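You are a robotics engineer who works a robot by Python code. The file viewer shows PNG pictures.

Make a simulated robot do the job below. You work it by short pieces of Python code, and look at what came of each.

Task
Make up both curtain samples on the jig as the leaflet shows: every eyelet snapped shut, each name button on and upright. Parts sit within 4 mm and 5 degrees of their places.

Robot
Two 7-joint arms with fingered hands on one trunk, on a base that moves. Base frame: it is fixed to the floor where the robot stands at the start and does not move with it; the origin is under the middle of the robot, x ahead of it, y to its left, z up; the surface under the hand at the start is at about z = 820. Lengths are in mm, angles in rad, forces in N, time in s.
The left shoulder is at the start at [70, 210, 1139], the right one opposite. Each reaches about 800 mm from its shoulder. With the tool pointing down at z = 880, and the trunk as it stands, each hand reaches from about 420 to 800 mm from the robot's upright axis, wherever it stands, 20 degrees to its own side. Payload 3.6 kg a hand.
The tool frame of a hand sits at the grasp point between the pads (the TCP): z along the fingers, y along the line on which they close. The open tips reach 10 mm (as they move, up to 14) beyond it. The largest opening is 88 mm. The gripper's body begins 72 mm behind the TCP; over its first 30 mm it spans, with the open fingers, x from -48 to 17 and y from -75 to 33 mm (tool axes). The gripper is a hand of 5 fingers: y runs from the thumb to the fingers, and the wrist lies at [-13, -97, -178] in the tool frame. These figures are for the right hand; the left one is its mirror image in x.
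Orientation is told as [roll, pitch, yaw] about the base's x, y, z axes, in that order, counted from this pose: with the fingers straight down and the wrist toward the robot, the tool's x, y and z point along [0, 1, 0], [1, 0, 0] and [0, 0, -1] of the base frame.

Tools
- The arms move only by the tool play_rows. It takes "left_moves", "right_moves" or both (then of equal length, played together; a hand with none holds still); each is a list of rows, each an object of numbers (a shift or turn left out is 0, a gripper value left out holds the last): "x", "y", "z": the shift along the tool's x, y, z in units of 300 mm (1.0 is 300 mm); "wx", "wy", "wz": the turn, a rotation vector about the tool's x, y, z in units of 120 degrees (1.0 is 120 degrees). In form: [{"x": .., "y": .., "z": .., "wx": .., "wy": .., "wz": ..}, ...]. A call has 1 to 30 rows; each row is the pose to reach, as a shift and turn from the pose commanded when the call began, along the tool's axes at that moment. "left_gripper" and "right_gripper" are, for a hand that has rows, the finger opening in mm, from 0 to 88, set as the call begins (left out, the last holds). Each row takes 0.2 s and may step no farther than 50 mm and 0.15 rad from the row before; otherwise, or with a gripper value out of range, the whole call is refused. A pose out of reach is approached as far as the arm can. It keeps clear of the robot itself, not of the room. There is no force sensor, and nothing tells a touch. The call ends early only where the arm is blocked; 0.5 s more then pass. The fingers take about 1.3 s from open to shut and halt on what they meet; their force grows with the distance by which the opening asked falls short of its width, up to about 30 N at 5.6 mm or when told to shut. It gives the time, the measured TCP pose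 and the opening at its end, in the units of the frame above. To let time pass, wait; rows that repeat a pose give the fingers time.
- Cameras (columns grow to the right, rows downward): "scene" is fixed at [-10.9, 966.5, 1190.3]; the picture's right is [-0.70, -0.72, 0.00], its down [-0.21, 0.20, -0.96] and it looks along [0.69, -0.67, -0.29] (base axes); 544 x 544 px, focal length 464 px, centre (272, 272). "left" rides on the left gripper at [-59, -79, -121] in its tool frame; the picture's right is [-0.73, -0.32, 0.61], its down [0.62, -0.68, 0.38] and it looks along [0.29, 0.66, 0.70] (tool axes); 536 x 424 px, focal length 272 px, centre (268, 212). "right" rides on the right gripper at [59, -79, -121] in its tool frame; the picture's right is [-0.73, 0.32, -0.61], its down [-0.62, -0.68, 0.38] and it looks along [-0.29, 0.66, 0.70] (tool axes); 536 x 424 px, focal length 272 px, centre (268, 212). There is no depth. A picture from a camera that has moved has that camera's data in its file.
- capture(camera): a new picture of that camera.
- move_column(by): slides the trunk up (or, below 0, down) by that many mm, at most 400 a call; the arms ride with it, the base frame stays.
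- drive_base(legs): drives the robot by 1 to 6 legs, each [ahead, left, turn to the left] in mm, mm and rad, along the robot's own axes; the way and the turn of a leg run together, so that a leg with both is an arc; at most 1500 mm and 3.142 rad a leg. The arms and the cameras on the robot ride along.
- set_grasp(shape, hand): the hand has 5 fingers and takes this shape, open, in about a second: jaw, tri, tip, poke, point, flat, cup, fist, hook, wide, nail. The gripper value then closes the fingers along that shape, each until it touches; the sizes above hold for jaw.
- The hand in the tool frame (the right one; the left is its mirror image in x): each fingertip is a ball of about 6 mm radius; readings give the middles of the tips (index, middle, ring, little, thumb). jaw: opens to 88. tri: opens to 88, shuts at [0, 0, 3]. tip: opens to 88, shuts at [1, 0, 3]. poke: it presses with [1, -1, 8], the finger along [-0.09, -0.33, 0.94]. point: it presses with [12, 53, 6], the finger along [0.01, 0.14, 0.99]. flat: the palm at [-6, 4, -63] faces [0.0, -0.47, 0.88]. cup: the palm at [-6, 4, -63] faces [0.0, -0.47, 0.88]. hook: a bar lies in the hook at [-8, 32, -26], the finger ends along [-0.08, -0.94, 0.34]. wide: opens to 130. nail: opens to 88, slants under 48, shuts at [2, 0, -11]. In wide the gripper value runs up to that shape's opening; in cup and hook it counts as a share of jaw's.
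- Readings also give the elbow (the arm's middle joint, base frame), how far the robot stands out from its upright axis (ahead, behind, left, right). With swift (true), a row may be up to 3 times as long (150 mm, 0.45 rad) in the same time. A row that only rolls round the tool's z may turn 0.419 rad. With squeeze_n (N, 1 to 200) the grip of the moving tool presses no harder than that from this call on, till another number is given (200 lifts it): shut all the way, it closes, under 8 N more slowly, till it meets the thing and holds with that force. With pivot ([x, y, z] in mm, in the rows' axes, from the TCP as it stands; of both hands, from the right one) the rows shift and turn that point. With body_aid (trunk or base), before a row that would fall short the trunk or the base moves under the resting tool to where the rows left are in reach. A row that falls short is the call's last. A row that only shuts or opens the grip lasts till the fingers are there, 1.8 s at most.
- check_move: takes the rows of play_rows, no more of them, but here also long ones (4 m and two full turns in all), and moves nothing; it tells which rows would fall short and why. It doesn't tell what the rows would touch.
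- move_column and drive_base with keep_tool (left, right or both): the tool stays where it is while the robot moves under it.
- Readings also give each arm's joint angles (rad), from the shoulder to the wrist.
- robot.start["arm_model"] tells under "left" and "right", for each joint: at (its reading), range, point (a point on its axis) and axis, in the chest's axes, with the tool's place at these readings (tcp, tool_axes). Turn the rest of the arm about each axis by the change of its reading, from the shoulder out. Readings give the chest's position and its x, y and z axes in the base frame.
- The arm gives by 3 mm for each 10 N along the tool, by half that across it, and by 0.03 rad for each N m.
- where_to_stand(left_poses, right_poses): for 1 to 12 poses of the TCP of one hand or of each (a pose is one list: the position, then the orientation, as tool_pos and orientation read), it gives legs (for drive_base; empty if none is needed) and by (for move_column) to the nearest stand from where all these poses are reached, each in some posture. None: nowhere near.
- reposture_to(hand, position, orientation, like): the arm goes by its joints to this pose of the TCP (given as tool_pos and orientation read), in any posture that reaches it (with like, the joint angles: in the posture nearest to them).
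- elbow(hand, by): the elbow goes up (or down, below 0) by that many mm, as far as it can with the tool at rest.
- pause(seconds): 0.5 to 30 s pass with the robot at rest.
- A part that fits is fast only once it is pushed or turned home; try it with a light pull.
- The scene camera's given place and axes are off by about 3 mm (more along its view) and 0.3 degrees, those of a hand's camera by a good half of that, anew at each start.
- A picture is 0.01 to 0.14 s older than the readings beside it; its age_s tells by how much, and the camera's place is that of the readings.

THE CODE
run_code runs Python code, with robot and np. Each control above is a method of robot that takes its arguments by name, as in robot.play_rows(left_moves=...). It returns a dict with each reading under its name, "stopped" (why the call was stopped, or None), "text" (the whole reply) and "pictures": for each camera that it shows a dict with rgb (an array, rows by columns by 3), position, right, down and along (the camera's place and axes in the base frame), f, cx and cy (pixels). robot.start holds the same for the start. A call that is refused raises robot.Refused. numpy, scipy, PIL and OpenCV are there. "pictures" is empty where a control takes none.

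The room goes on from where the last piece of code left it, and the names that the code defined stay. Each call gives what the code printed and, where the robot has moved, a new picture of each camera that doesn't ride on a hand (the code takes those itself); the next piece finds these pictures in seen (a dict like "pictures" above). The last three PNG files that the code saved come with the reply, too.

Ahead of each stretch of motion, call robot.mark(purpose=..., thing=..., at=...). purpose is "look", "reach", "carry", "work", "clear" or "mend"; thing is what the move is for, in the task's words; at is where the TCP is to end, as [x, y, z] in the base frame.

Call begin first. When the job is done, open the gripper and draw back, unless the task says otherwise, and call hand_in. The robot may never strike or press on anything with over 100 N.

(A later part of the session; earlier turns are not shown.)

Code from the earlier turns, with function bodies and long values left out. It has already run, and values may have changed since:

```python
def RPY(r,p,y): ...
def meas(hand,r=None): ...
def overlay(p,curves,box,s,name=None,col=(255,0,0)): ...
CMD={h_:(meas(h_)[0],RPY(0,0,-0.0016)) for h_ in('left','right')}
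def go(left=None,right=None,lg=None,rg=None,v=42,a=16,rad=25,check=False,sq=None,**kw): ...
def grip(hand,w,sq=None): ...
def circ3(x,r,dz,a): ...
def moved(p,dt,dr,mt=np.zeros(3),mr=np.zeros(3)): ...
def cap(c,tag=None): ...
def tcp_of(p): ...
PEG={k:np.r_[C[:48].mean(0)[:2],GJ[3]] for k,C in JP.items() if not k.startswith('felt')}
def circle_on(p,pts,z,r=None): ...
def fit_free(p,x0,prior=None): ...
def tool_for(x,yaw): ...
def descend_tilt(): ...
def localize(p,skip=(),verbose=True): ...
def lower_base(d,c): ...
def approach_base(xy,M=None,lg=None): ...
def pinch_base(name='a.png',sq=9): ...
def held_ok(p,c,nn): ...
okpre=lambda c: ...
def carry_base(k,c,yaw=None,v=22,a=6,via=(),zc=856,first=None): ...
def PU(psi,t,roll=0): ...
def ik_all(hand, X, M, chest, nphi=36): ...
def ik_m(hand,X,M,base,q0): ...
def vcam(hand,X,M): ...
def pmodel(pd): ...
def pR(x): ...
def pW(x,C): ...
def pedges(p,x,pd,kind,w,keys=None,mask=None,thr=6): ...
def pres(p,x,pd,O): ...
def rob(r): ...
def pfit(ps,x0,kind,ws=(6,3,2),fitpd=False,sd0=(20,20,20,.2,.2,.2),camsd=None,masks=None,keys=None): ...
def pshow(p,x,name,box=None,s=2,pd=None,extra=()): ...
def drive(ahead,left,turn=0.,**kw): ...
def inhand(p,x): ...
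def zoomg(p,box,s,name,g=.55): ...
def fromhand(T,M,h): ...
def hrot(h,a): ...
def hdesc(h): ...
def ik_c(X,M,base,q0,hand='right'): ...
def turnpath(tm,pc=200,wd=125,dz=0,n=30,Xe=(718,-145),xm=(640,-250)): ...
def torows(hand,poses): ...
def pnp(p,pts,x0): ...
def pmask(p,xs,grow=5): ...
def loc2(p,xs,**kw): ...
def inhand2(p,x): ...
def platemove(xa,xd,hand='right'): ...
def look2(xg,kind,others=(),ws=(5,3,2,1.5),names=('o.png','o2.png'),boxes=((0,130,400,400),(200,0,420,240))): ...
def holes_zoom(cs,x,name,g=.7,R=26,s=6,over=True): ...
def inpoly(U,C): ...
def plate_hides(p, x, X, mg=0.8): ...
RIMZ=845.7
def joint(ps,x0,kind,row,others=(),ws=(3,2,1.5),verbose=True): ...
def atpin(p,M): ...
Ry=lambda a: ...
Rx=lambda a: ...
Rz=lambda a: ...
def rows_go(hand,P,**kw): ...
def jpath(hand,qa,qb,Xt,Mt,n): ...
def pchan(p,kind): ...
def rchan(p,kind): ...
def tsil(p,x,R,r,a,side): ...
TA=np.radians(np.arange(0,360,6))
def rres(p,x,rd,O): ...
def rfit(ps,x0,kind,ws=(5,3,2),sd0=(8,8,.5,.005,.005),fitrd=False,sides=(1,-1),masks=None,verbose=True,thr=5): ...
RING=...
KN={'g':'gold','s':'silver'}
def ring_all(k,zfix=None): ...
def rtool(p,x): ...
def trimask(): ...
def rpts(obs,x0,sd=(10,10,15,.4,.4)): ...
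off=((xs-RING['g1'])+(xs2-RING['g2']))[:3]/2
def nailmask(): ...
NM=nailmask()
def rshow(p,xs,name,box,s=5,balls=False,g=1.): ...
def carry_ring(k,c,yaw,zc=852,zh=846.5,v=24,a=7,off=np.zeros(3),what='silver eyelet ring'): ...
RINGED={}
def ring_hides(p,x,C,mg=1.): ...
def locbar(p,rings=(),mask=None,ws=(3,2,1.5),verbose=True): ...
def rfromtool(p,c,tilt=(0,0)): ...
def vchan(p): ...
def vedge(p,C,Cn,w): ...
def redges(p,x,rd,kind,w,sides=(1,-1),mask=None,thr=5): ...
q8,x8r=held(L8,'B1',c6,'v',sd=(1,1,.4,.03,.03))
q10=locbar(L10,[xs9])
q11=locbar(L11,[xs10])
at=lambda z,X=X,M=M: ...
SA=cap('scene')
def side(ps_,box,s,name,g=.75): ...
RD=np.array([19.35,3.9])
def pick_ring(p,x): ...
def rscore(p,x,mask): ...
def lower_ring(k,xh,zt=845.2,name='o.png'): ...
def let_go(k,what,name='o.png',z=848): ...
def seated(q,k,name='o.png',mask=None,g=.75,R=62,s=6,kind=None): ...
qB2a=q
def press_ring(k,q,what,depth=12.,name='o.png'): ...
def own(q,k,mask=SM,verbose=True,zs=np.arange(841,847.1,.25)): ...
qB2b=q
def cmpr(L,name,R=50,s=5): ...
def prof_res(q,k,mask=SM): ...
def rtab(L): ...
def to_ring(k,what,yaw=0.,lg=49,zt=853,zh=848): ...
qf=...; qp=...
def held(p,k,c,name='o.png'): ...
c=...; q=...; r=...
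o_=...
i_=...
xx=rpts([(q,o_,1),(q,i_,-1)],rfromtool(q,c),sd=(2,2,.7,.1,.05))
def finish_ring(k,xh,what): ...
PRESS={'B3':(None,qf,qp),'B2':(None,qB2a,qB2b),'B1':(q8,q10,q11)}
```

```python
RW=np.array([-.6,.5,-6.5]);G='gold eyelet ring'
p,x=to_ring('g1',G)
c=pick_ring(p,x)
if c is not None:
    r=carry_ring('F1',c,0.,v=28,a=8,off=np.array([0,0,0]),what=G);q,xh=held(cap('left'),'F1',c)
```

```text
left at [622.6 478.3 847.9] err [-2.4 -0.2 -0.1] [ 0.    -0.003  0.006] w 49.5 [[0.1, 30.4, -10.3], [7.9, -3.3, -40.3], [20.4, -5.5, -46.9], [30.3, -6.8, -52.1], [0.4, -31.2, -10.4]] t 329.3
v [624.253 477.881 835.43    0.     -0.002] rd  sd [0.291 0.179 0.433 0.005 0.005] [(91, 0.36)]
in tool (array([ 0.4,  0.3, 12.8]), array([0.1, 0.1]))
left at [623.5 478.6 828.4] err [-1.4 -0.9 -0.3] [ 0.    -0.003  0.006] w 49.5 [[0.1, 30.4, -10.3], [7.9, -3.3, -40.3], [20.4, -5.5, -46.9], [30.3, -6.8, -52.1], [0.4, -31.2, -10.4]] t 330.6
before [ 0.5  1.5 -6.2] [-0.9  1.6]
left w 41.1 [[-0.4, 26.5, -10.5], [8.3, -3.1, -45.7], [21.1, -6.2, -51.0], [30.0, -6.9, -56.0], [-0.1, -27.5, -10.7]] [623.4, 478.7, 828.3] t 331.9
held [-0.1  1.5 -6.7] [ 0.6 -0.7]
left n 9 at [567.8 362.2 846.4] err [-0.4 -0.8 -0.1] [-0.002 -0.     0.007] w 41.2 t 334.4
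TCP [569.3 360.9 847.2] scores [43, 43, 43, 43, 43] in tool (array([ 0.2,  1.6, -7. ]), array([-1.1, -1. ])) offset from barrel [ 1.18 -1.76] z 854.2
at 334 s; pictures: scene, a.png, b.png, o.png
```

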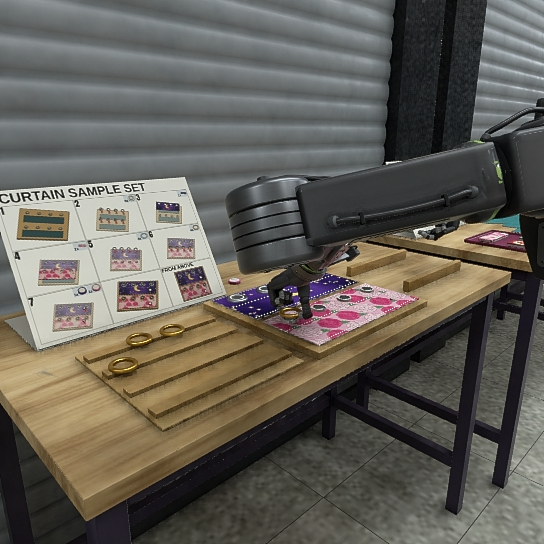

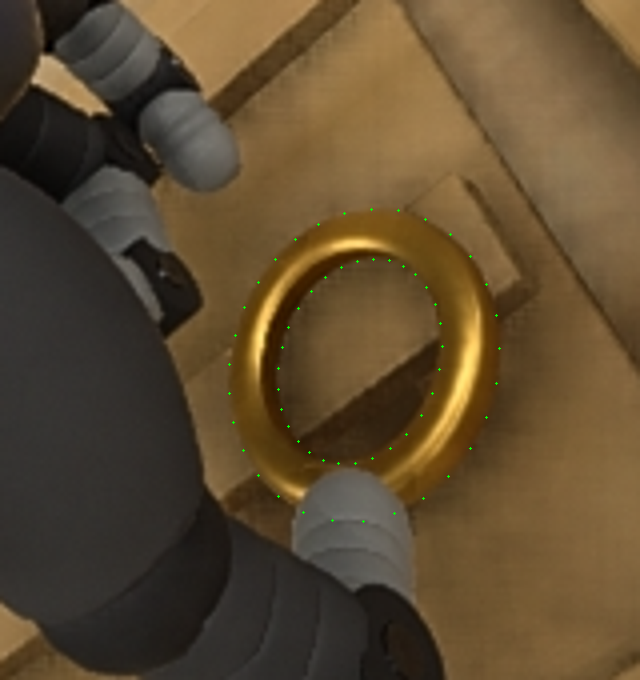

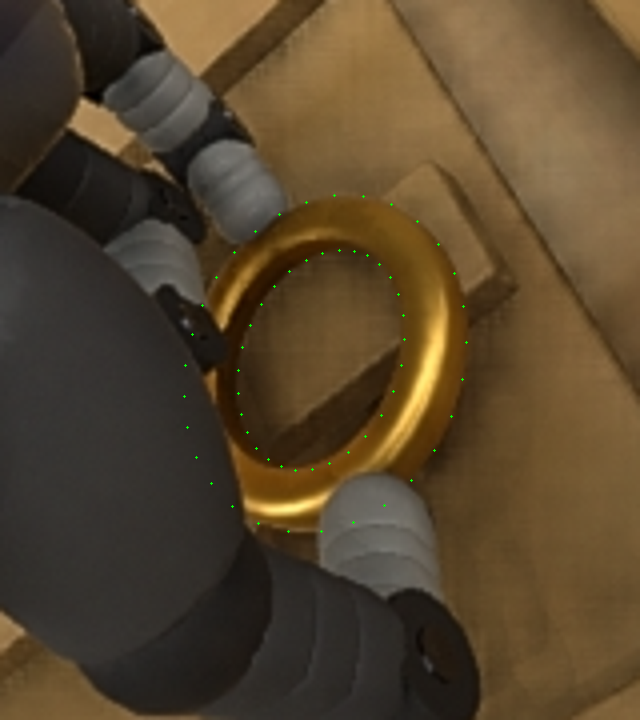

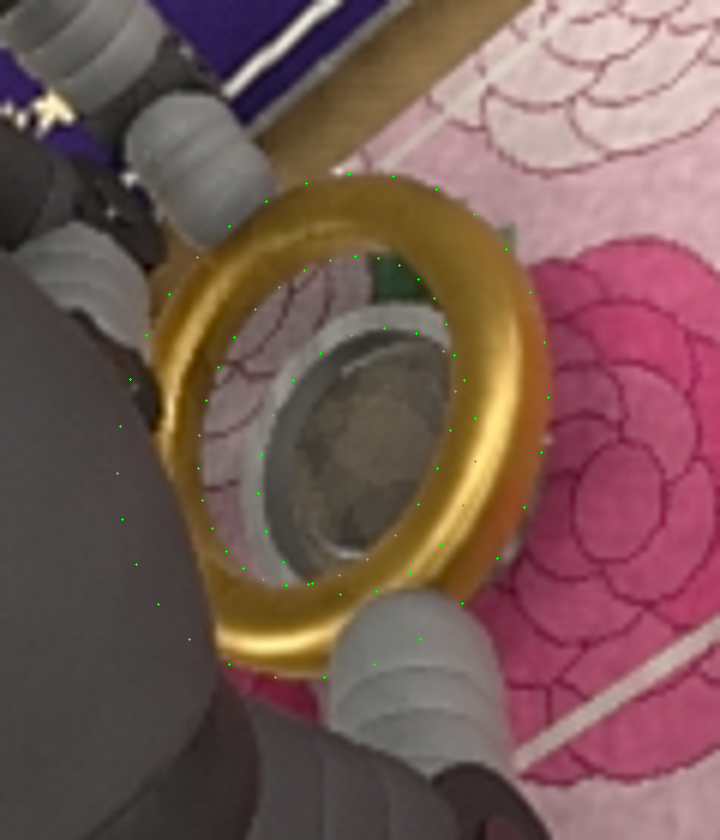

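```python
print(finish_ring('F1',xh,G))
```

```text
left at [566.  362.8 836.3] err [-1.  -2.  -1.2] [-0.002  0.002  0.007] w 41.2 [[-1.4, 25.6, -11.2], [8.3, -2.2, -48.7], [21.6, -4.1, -53.8], [30.7, -5.0, -58.2], [-0.8, -26.7, -11.6]] t 335.8
TCP [568.  362.3 837.5]
F1 level scan z 843.50 (56) | fit off [ 0.1 -0.2] z 843.89 tilt deg [ 0.9 -0.5]
left at [566.2 364.  846.7] err [-0.8 -0.8 -1.3] [-0.002 -0.     0.007] w 47.6 [[-0.4, 29.6, -11.6], [7.6, -3.9, -40.1], [20.7, -5.5, -46.9], [29.9, -7.7, -52.1], [-0.2, -31.3, -11.6]] t 337.8
TCP [567.5 363.5 849.1]
F1 level scan z 841.00 (60) | fit off [-0.2  0.1] z 840.99 tilt deg [ 0.6 -0.2]
left at [567.7 362.  838.7] err [-1.4 -2.5  7.7] [-0.004 -0.002  0.007] w 28.7 [[-1.7, 17.3, -13.1], [7.8, -3.2, -44.8], [20.6, -6.0, -51.5], [30.3, -7.2, -54.7], [0.3, -18.8, -14.4]] t 339.4
TCP [568.6 361.5 839.9]
F1 level scan z 841.25 (58) | fit off [ 0.1 -0. ] z 841.39 tilt deg [ 0.1 -0.3]
F1 rim off [-0.29 -0.25] r 12.82 n 77 | ring below rim 4.30 | free: 4.27 [-0.21  0.23] [ 0.2 -0. ]
F1 rim off [-0.37 -0.56] r 12.83 n 67 | ring below rim 3.40 | free: 3.56 [-0.05  0.2 ] [-0.1 -0. ]
True
at 339 s; pictures: scene, o.png
```

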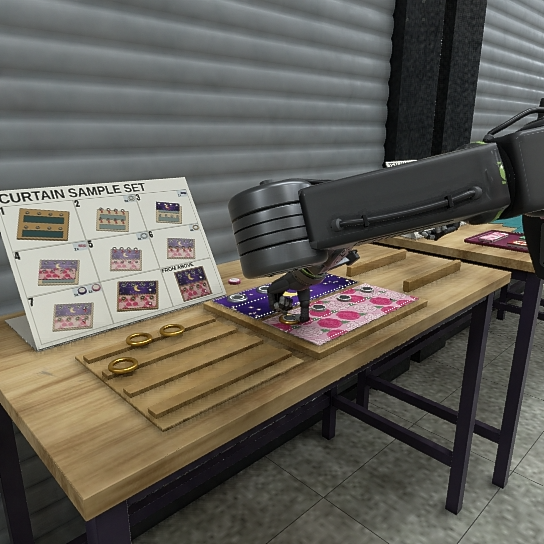

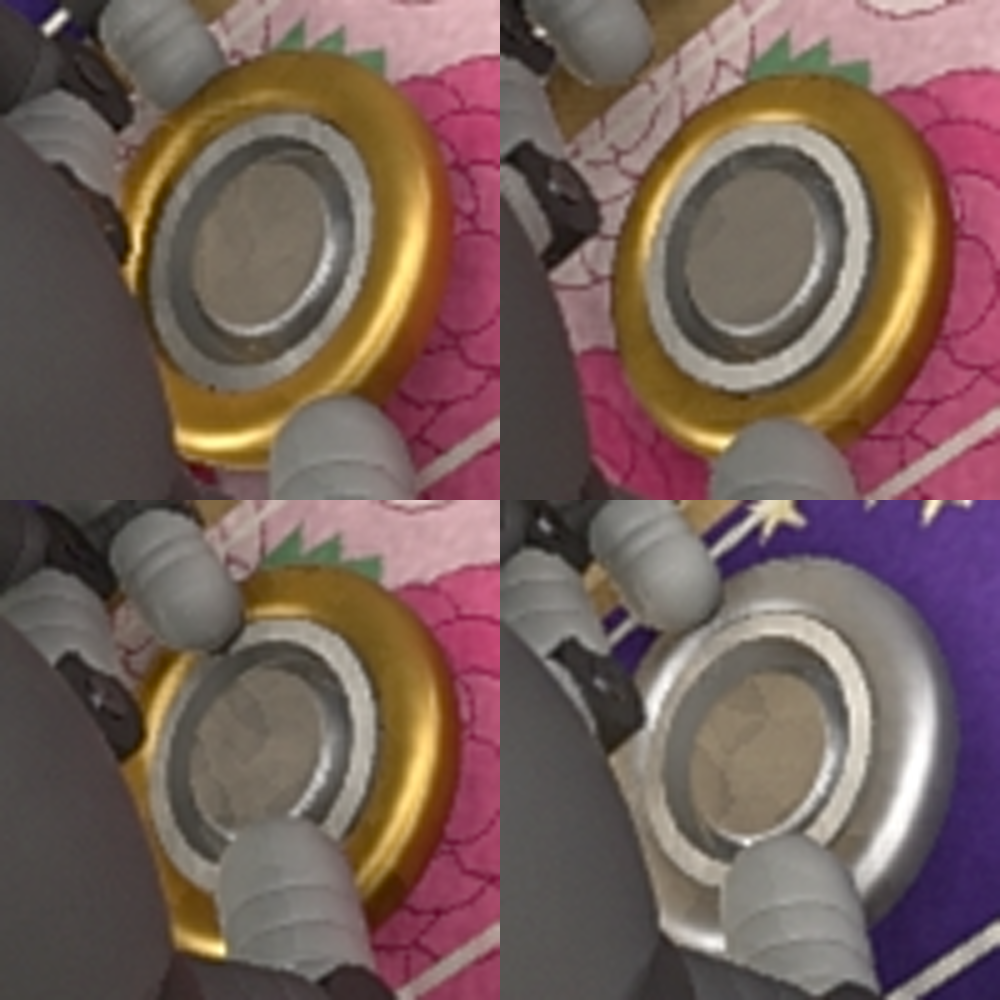

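```python
X,M=CMD['left'];T=tcp_of(PRESS['F1'][2])[0];dxy=np.r_[PEG['F1'][:2]-(T+M@[-.5,0,0])[:2],0]*.8;print(X,dxy)
robot.mark(purpose='mend',thing=G,at=[569.5,363,840])
at=lambda z,X=X+dxy,M=M:(np.r_[X[:2],z],M)
r=rows_go('left',[(np.r_[X[:2],838],M),at(845),at(846.5)],left_gripper=35,squeeze_n=4)
r=rows_go('left',[at(z) for z in (843,838.5,834,830.5)])
p=cap('left');qp=locbar(p,[np.r_[PEG['F1'][:2],843,0,0]],verbose=False);print(tcp_of(qp)[0]);own(qp,'F1');seated(qp,'F1',None)
cmpr([(PRESS['F1'][2],'F1'),(qp,'F1')],'o.png',s=6)
```

```text
[569.101 364.536 831.001] [0.861 1.513 0.   ]
left at [570.2 364.4 846.8] err [ 0.2 -1.6  0.3] [-0.002  0.002  0.007] w 36.3 [[-1.1, 24.0, -11.0], [7.9, -3.3, -39.5], [20.6, -6.2, -45.2], [30.9, -6.7, -52.5], [-0.9, -25.2, -11.3]] t 340.7
left at [568.8 364.6 838.9] err [-1.2 -1.4  8.4] [-0.002  0.002  0.007] w 37.0 [[-1.1, 24.0, -11.0], [7.9, -3.3, -39.5], [20.1, -6.4, -47.2], [30.8, -6.9, -51.7], [0.4, -24.3, -13.0]] t 342.2
[570.    363.718 841.093]
F1 rim off [-0.12 -0.42] r 12.86 n 81 | ring below rim 3.48 | free: 3.36 [-0.09  0.18] [ 0.6 -0.4]
F1 level scan z 842.00 (60) | fit off [ 0.  -0.1] z 841.96 tilt deg [ 0.7 -0.5]
at 342 s; pictures: scene, o.png
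```

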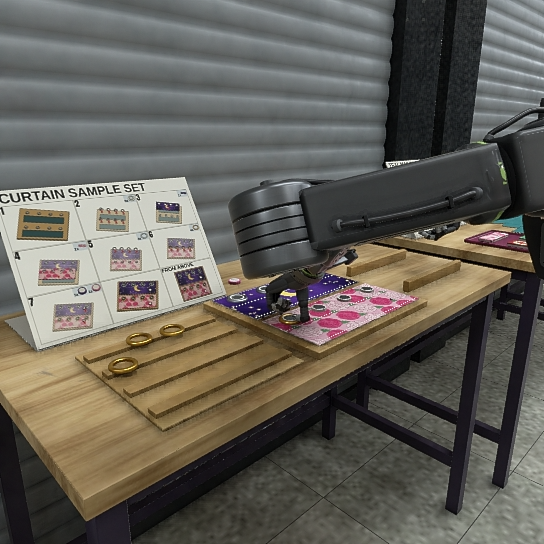

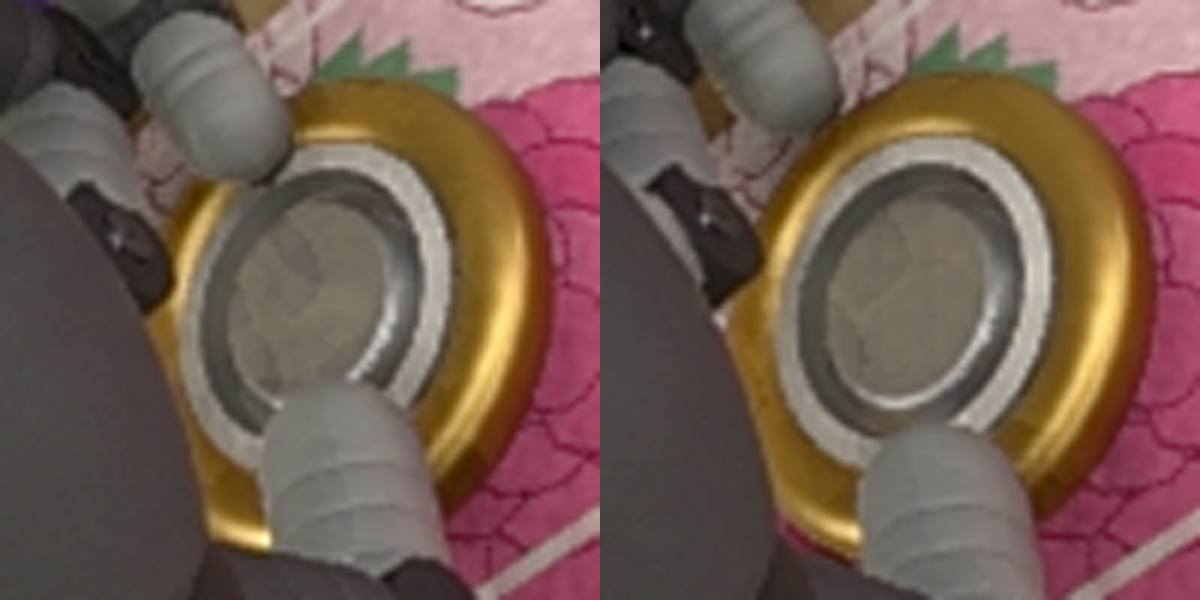

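```python
PRESS['F1']=PRESS['F1'][:2]+(qp,)
def press_ring(k,q,what,depth=12.,name='o.png'):
    X,M=CMD['left'];T,_=tcp_of(q);T=(T*2+meas('left')[0])/3;dxy=np.r_[PEG[k][:2]-(T+M@[-.5,0,0])[:2],0]*.8;dz=T[2]-843.3+depth
    robot.mark(purpose='work',thing=what,at=list(X+dxy+[0,0,-(T[2]-841)]))
    r=rows_go('left',[(X+dxy*a+[0,0,-dz*f],M) for a,f in ((.6,.03),(1,.16),(1,.42),(1,.74),(1,1.))],left_gripper=34,squeeze_n=4)
    p=cap('left');q=locbar(p,[np.r_[PEG[k][:2],843,0,0]],verbose=False);print('TCP',np.round(tcp_of(q)[0],1));return q,seated(q,k,name=name)
p,x=to_ring('g2',G)
c=pick_ring(p,x)
if c is not None:
    r=carry_ring('F2',c,0.,v=30,a=8,off=np.array([-.3,1.2,0]),what=G);q,xh=held(cap('left'),'F2',c)
```

```text
left at [694.1 550.  847.1] err [-1.3 -0.2 -0.9] [-0.006  0.002  0.004] w 49.2 [[0.2, 29.9, -10.1], [7.9, -3.3, -39.5], [21.0, -5.9, -45.5], [30.5, -7.4, -52.1], [0.3, -30.1, -10.6]] t 344.8
v [693.554 550.057 835.779   0.001  -0.004] rd  sd [0.275 0.172 0.433 0.005 0.005] [(90, 0.38)]
in tool (array([ 0.4, -0.6, 13.3]), array([-0.1, -0.2]))
left at [693.3 551.2 827.7] err [-1.   0.  -0.5] [-0.004  0.004  0.004] w 49.2 [[0.2, 29.9, -10.1], [7.9, -3.3, -39.5], [21.0, -5.9, -45.5], [30.5, -7.4, -52.1], [0.3, -30.1, -10.6]] t 346.0
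before [-0.7  1.3 -6.1] [-1.3 -0.6]
left w 41.2 [[-0.9, 27.0, -10.4], [7.4, -3.2, -45.6], [21.8, -6.6, -51.2], [30.6, -6.4, -56.4], [-0.2, -27.1, -10.6]] [693.5, 551.2, 827.6] t 347.3
held [-1.9  2.1 -6.6] [-0.3 -0.9]
left n 15 at [568.2 279.7 846.4] err [ 0.7 -1.3 -0.1] [-0.004 -0.     0.007] w 40.5 t 350.8
TCP [569.4 278.8 847.1] scores [44, 43, 43, 44, 44] in tool (array([-2.6,  2.2, -6.7]), array([-1.2, -0.4])) offset from barrel [ 1.72 -1.66] z 853.8
at 351 s; pictures: scene, a.png, b.png, o.png
```

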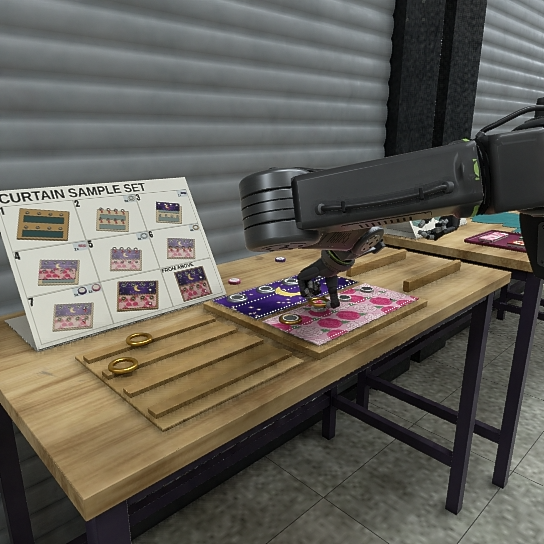

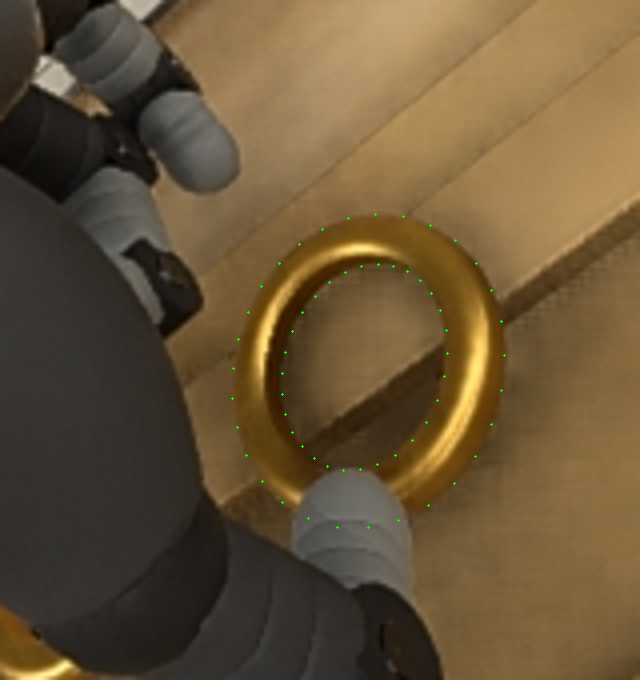

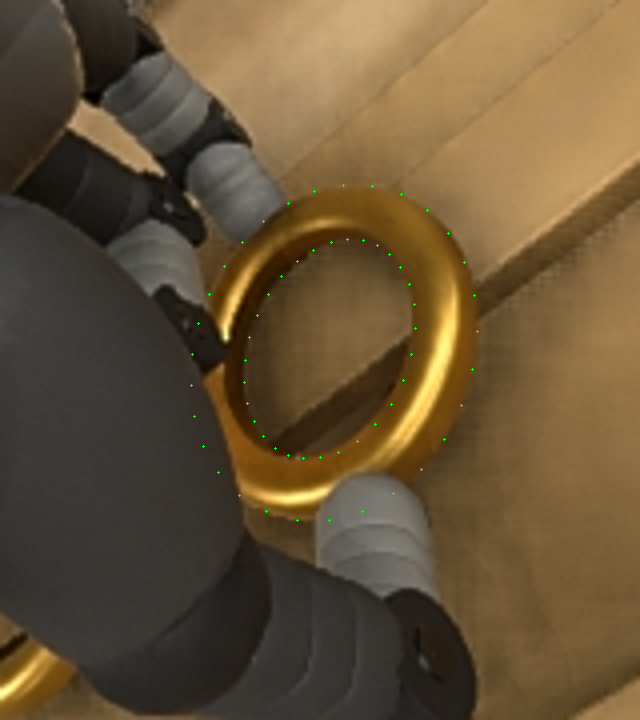

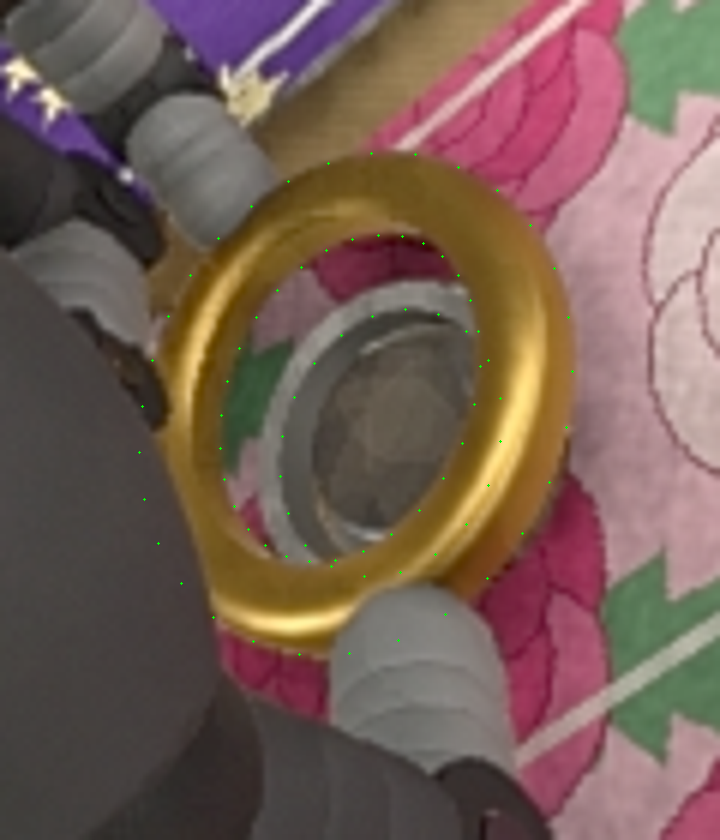

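```python
print(finish_ring('F2',xh,G))
```

```text
left at [566.1 281.3 837.3] err [ 0.3 -1.3 -0.6] [-0.004  0.001  0.007] w 40.5 [[-1.0, 25.2, -11.5], [6.6, -2.1, -49.6], [20.2, -5.4, -55.0], [31.0, -5.7, -58.8], [-1.2, -27.8, -10.5]] t 352.1
TCP [567.8 280.4 838.6]
F2 level scan z 844.50 (59) | fit off [-0.1 -0. ] z 845.01 tilt deg [ 1. -1.]
left at [566.  281.1 847.6] err [ 0.2 -1.5 -0.4] [-0.004  0.001  0.007] w 47.0 [[-1.2, 28.4, -10.9], [7.7, -2.3, -40.3], [21.3, -6.5, -46.9], [30.6, -6.0, -53.3], [0.0, -30.7, -11.1]] t 354.2
TCP [567.2 280.2 848.9]
F2 level scan z 841.25 (59) | fit off [-0.1  0.3] z 841.36 tilt deg [0.2 0.2]
left at [569.1 278.  839.3] err [ 0.9 -2.9  8.4] [-0.004 -0.005  0.008] w 36.1 [[-1.3, 23.1, -12.1], [7.0, -3.4, -41.6], [21.3, -6.5, -46.9], [30.4, -7.4, -52.9], [0.1, -23.4, -13.7]] t 355.9
TCP [570.  278.1 841. ]
F2 level scan z 841.25 (59) | fit off [-0.   0.2] z 841.58 tilt deg [-0.1  0. ]
F2 rim off [-0.02 -0.04] r 12.81 n 84 | ring below rim 4.04 | free: 4.33 [-0.05  0.32] [0.2 0.2]
F2 rim off [-0.1 -0.1] r 12.84 n 82 | ring below rim 3.75 | free: 3.98 [-0.06  0.26] [-0.1  0.1]
True
at 356 s; pictures: scene, o.png
```

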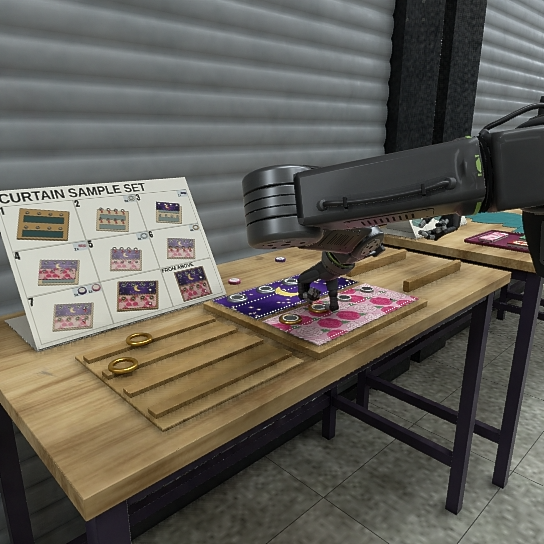

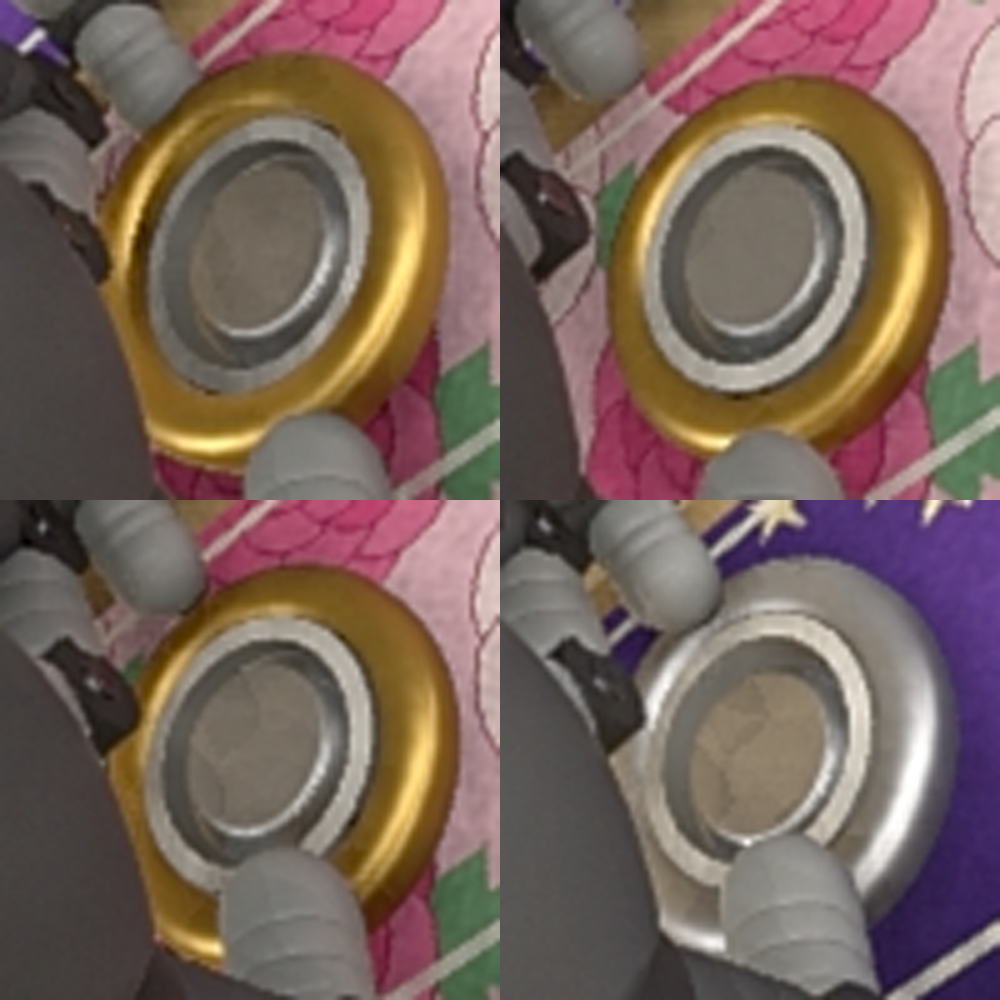

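```python
X,M=CMD['left'];print(X)
robot.mark(purpose='work',thing=G,at=[X[0],X[1],840])
at=lambda z,X=X,M=M:(np.r_[X[:2],z],M)
r=rows_go('left',[at(z) for z in (838,843,843,839,835.5)],left_gripper=49)
LA2=cap('left')
r=grip('left',37,8)
r=rows_go('left',[at(z) for z in (837.5,839.5)])
LB2=cap('left')
qa2=locbar(LA2,[RINGED['F2']],verbose=False);qb2=locbar(LB2,[RINGED['F2']],verbose=False);own(qa2,'F2');own(qb2,'F2');print(tcp_of(qa2)[0],tcp_of(qb2)[0])
side([LA2,LB2],(215,190,335,330),5.5,'o.png')
```

```text
[568.213 280.893 830.858]
left at [567.3 278.3 836.8] err [-0.9 -2.6  1.3] [-0.     0.001  0.007] w 48.9 [[1.0, 30.4, -10.6], [6.8, -2.8, -39.8], [21.3, -6.5, -46.9], [31.0, -7.2, -51.5], [0.0, -30.8, -11.2]] t 357.4
left w 41.2 [[-1.3, 25.8, -10.6], [7.6, -2.5, -42.7], [21.2, -5.8, -48.9], [29.9, -7.2, -54.4], [0.0, -28.1, -11.3]] [568.4, 278.1, 836.5] t 358.4
left at [569.2 278.9 838.5] err [ 1. -2. -1.] [ 0.001 -0.002  0.005] w 39.6 [[-0.9, 25.0, -11.5], [6.9, -1.7, -48.6], [20.2, -5.0, -54.2], [31.0, -4.8, -57.5], [-1.5, -25.9, -11.2]] t 359.5
F2 rim off [-0.09  0.05] r 12.82 n 84 | ring below rim 3.24 | free: 3.51 [-0.03  0.29] [0.5 0.5]
F2 rim off [0.28 0.07] r 12.83 n 88 | ring below rim 3.15 | free: 3.43 [0.01 0.25] [0.6 0.4]
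[569.523 278.176 837.857] [569.457 278.802 840.403]
at 360 s; pictures: scene, o.png
```

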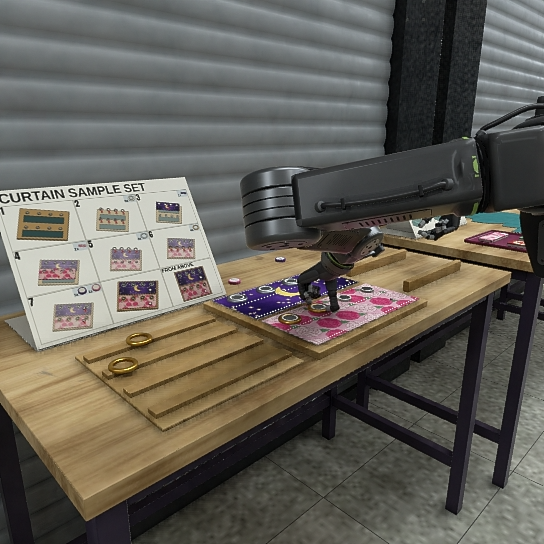

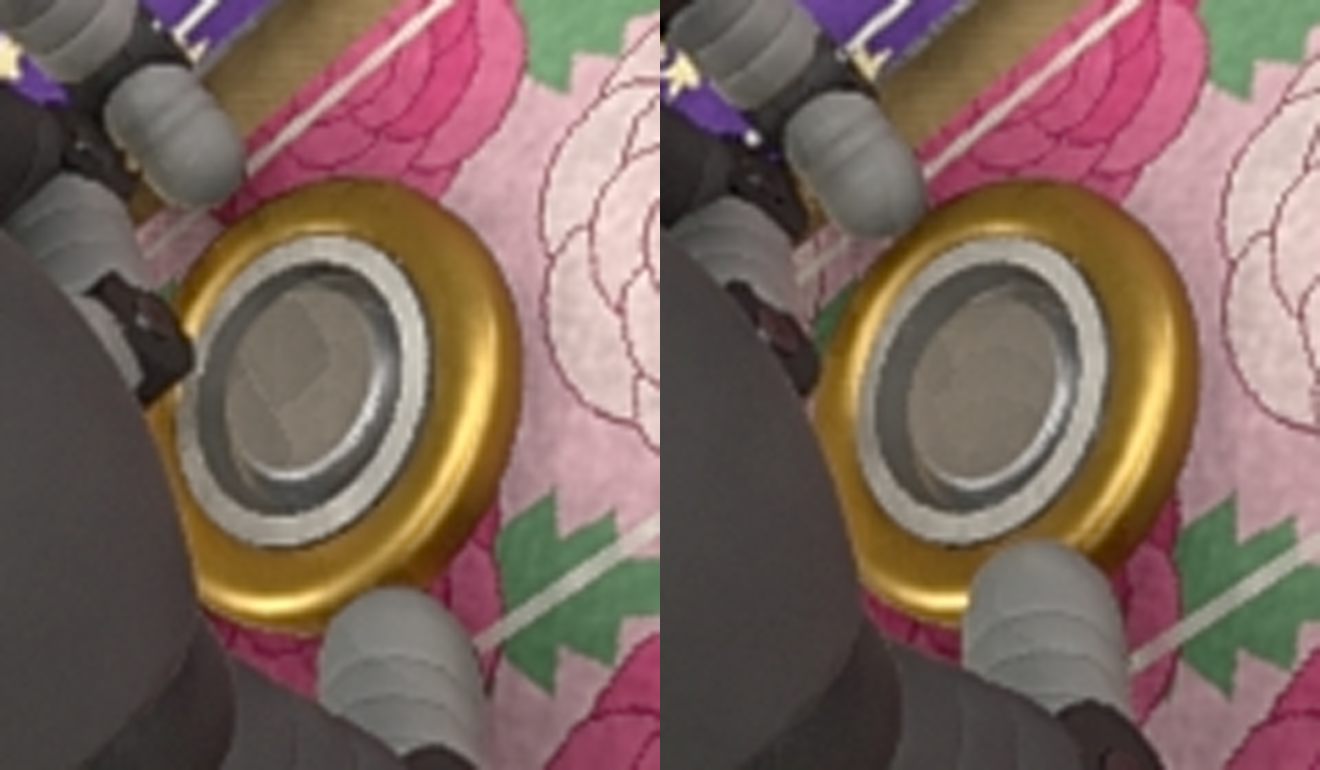

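```python
r=rows_go('left',[at(z) for z in (837,835.5)])
RW=np.array([-.1,.4,-6.5])
CMD['left']=(CMD['left'][0]+[0,-1.2,0],CMD['left'][1])
p,x=to_ring('g3',G)
c=pick_ring(p,x)
if c is not None:
    r=carry_ring('F3',c,-.15,v=30,a=8,off=np.array([-1.5,.5,0]),what=G);q,xh=held(cap('left'),'F3',c)
```

```text
left at [568.8 278.7 838. ] err [ 0.6 -2.2  2.5] [-0.001 -0.003  0.005] w 40.0 [[-0.9, 25.0, -11.5], [7.2, -3.2, -45.3], [20.6, -4.3, -51.2], [30.9, -5.4, -56.9], [0.4, -27.2, -11.5]] t 360.1
left at [699.9 615.7 846.7] err [-2.2  2.  -1.3] [-0.001 -0.     0.005] w 49.1 [[0.1, 30.2, -9.3], [7.3, -3.1, -40.0], [20.8, -6.0, -45.2], [30.8, -7.4, -52.0], [0.2, -30.9, -10.9]] t 363.3
v [700.734 614.579 835.27    0.      0.002] rd  sd [0.282 0.174 0.423 0.005 0.005] [(87, 0.32)]
in tool (array([-0.3, -0.6, 12.7]), array([0. , 0.2]))
left at [698.7 615.8 828.4] err [-2.4  2.2 -0.4] [-0.001 -0.     0.005] w 49.1 [[0.1, 30.2, -9.3], [7.3, -3.1, -40.0], [20.8, -6.0, -45.2], [30.8, -7.4, -52.0], [0.2, -30.9, -10.9]] t 364.5
before [-0.4  0.7 -5.9] [-0.7  0.8]
left w 42.1 [[-1.2, 27.6, -11.1], [7.3, -2.8, -45.6], [20.3, -6.2, -50.6], [30.7, -7.2, -56.3], [-0.2, -26.0, -12.3]] [698.6, 615.9, 828.2] t 365.8
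held [-1.6  1.8 -6.9] [-1.4  0.8]
left n 20 at [568.1 194.6 845.5] err [ 1.1 -0.6 -1. ] [-0.004  0.004  0.01 ] w 41.5 t 370.9
TCP [568.7 195.1 847.4] scores [43, 44, 43, 43, 44] in tool (array([-2.3,  2. , -7. ]), array([-1.7, -0.5])) offset from barrel [ 0.32 -0.21] z 854.4
at 371 s; pictures: scene, a.png, b.png, o.png
```

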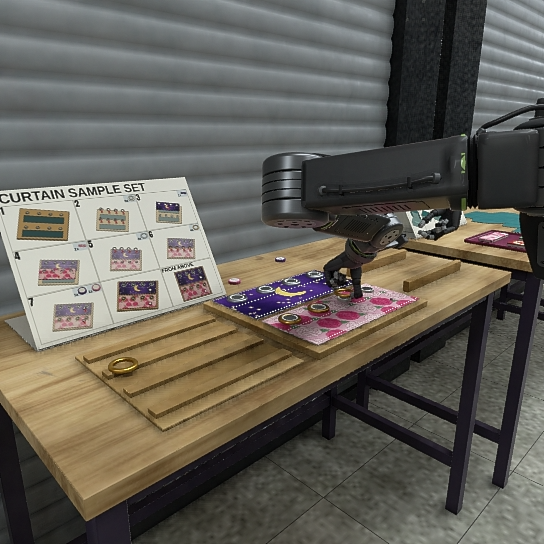

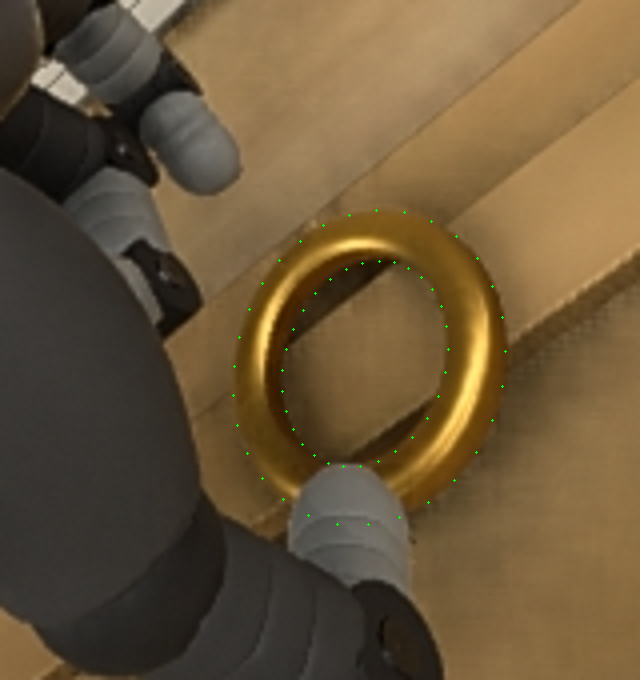

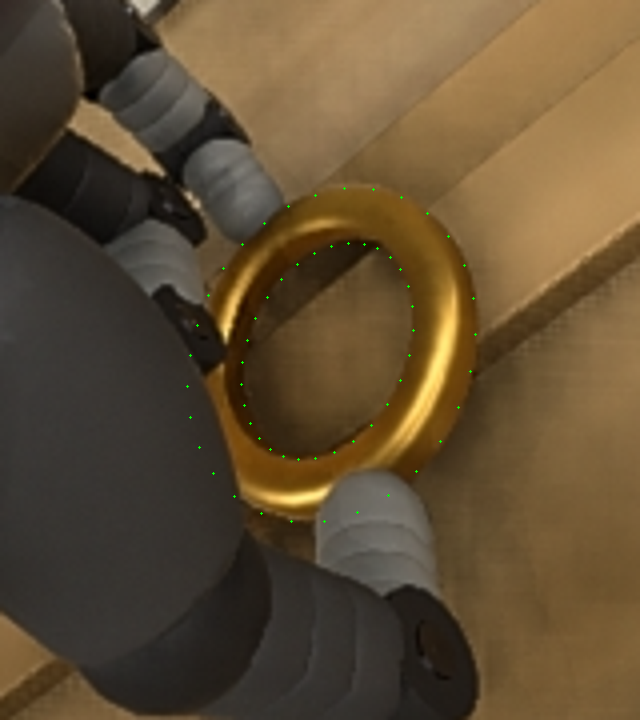

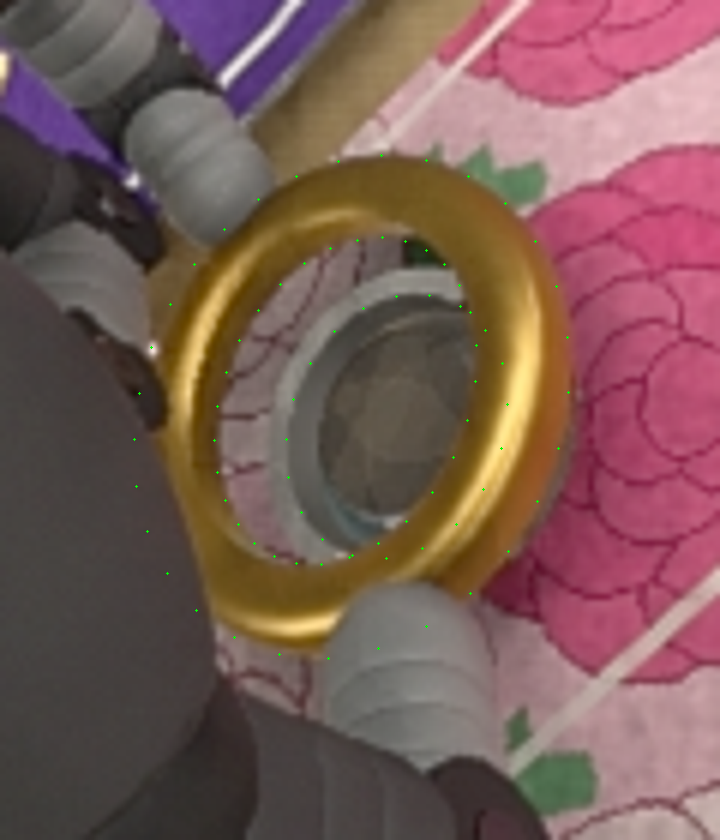

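```python
print(finish_ring('F3',xh,G))
psc=moved(cap('scene'),-off,np.zeros(3))
RING['g4']=rfit([psc],[628,680,835.3,0,0],'gold',sd0=(8,8,.01,.001,.001),ws=(5,3,2))
for k in('s4','s3','g3'):print(k,rfit([moved(SA,-off,np.zeros(3))],np.r_[RING[k][:2],835.3,0,0],KN[k[0]],sd0=(8,8,.01,.001,.001),ws=(5,3,2),verbose=False)[:2]-RING[k][:2])
```

```text
left at [567.8 196.8 838.6] err [1.1 1.4 1.3] [-0.004  0.004  0.01 ] w 41.5 [[0.2, 26.7, -11.1], [7.6, -2.4, -49.3], [20.6, -4.1, -54.8], [30.6, -4.7, -59.0], [-1.4, -26.8, -11.6]] t 372.3
TCP [568.3 196.1 838. ]
F3 level scan z 844.75 (57) | fit off [-0.   0.2] z 844.70 tilt deg [-0.  0.]
left at [567.4 196.1 846.6] err [ 0.7  0.7 -1.4] [-0.    -0.001  0.007] w 47.3 [[0.5, 29.9, -10.4], [6.5, -3.2, -39.8], [21.1, -6.9, -47.0], [30.5, -7.6, -52.1], [-0.5, -30.7, -11.1]] t 374.4
TCP [568.5 196.  848.5]
F3 level scan z 841.25 (59) | fit off [0.1 0.2] z 841.18 tilt deg [-0.1  0. ]
left at [568.6 194.5 840.2] err [0.2 1.3 8.7] [-0.    -0.009  0.012] w 34.4 [[-0.7, 21.7, -13.1], [6.5, -2.7, -43.9], [21.0, -7.1, -50.3], [31.9, -6.3, -55.0], [-0.2, -21.9, -12.4]] t 376.1
TCP [570.6 193.9 840.6]
F3 level scan z 841.75 (57) | fit off [-0.   0.3] z 841.62 tilt deg [0.  0.2]
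F3 rim off [-0.15 -0.15] r 12.77 n 83 | ring below rim 4.08 | free: 4.36 [0.13 0.28] [-0.2  0.1]
F3 rim off [-0.37 -0.03] r 12.80 n 79 | ring below rim 3.46 | free: 3.63 [0.02 0.24] [0.  0.2]
True
gold [631.429 679.813 835.3    -0.     -0.   ] rd  sd [0.372 0.25  0.01  0.001 0.001] [(104, 0.26)]
s4 [ 0.382 -1.131]
s3 [ 0.314 -0.944]
g3 [-0.322  0.098]
at 376 s; pictures: scene, o.png
```

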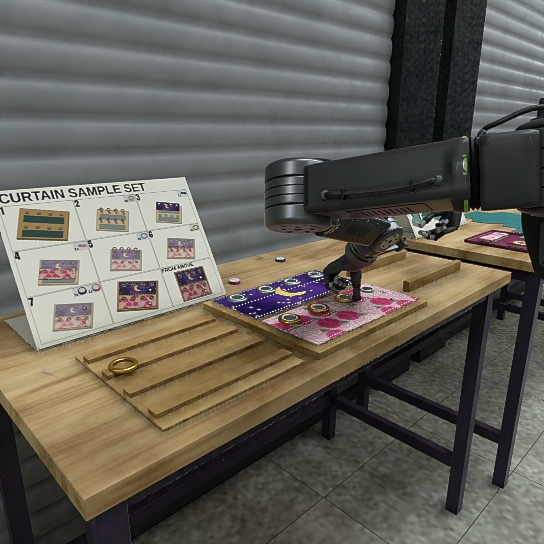

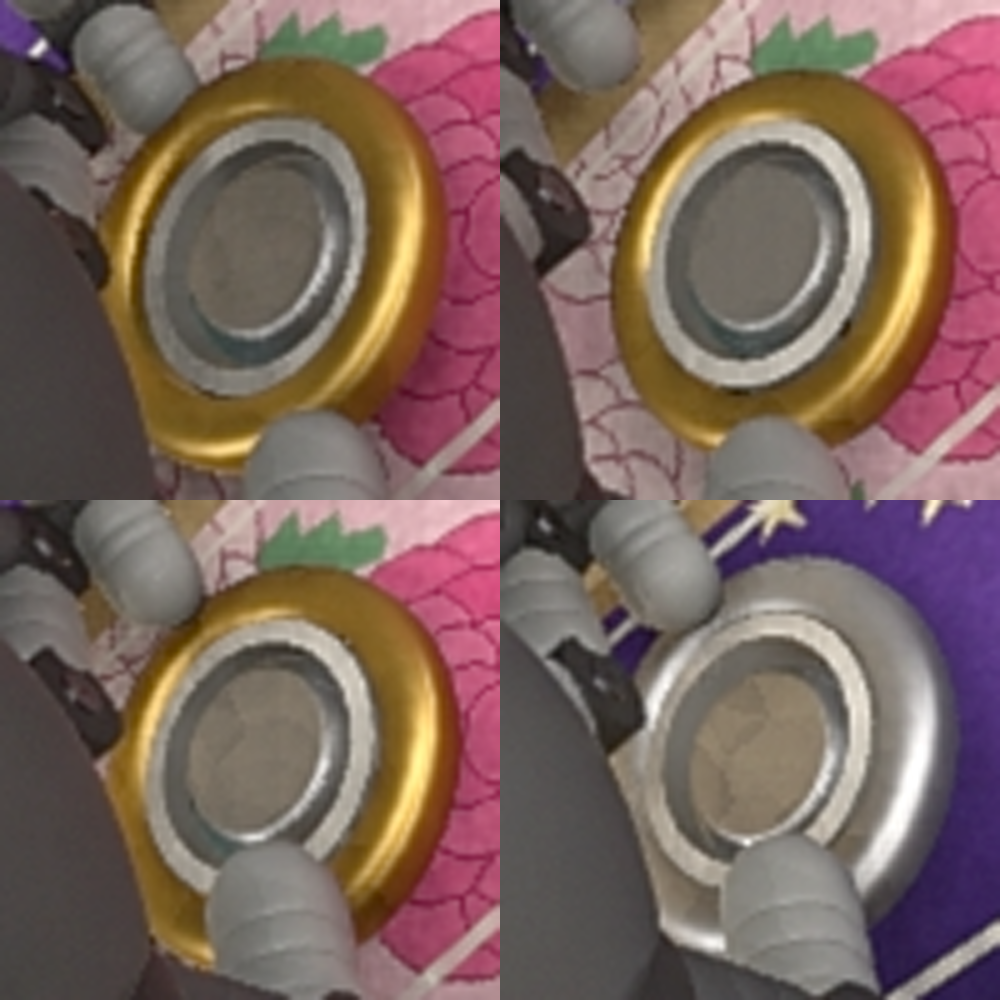

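```python
RING['g4'][:2]+=[-.3,.9];RW=np.array([.1,.4,-6.5])
p,x=to_ring('g4',G)
c=pick_ring(p,x)
if c is not None:
    r=carry_ring('F4',c,-.35,v=32,a=8,off=np.array([-1.5,0,0]),what=G);q,xh=held(cap('left'),'F4',c)
```

```text
left at [630.1 680.8 847.5] err [-1.6  0.2 -0.5] [ 0.    -0.001  0.006] w 49.5 [[-0.3, 30.5, -9.7], [6.6, -2.3, -39.8], [21.1, -5.1, -46.7], [29.8, -6.3, -51.9], [0.3, -31.0, -10.7]] t 380.7
v [630.677 679.349 836.066  -0.001  -0.003] rd  sd [0.293 0.168 0.429 0.005 0.005] [(90, 0.3)]
in tool (array([-1.9, -0.3, 12.4]), array([0.1, 0.1]))
left at [627.2 679.3 828.5] err [-3.9  0.6 -0.6] [0.    0.    0.006] w 49.5 [[-0.3, 30.5, -9.7], [6.6, -2.3, -39.8], [21.1, -5.1, -46.7], [29.8, -6.3, -51.9], [0.3, -31.0, -10.7]] t 381.8
before [ 0.3  1.6 -5.9] [-0.5  0.7]
left w 41.4 [[-0.9, 27.2, -10.6], [7.5, -4.2, -46.2], [20.0, -5.9, -50.9], [30.0, -7.3, -55.6], [-0.7, -27.3, -10.7]] [627.5, 679.2, 828.6] t 383.1
held [ 1.4  1.8 -6.5] [-1.9  1.4]
left n 23 at [568.6 107.7 844.9] err [ 2.   0.6 -1.6] [ 0.001 -0.004  0.008] w 41.2 t 388.9
TCP [570.3 106.9 847.1] scores [42, 42, 42, 43, 42] in tool (array([ 2.2,  1.7, -6.6]), array([-1.9, -0.1])) offset from barrel [2.39 0.66] z 853.8
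at 389 s; pictures: scene, a.png, b.png, o.png
```

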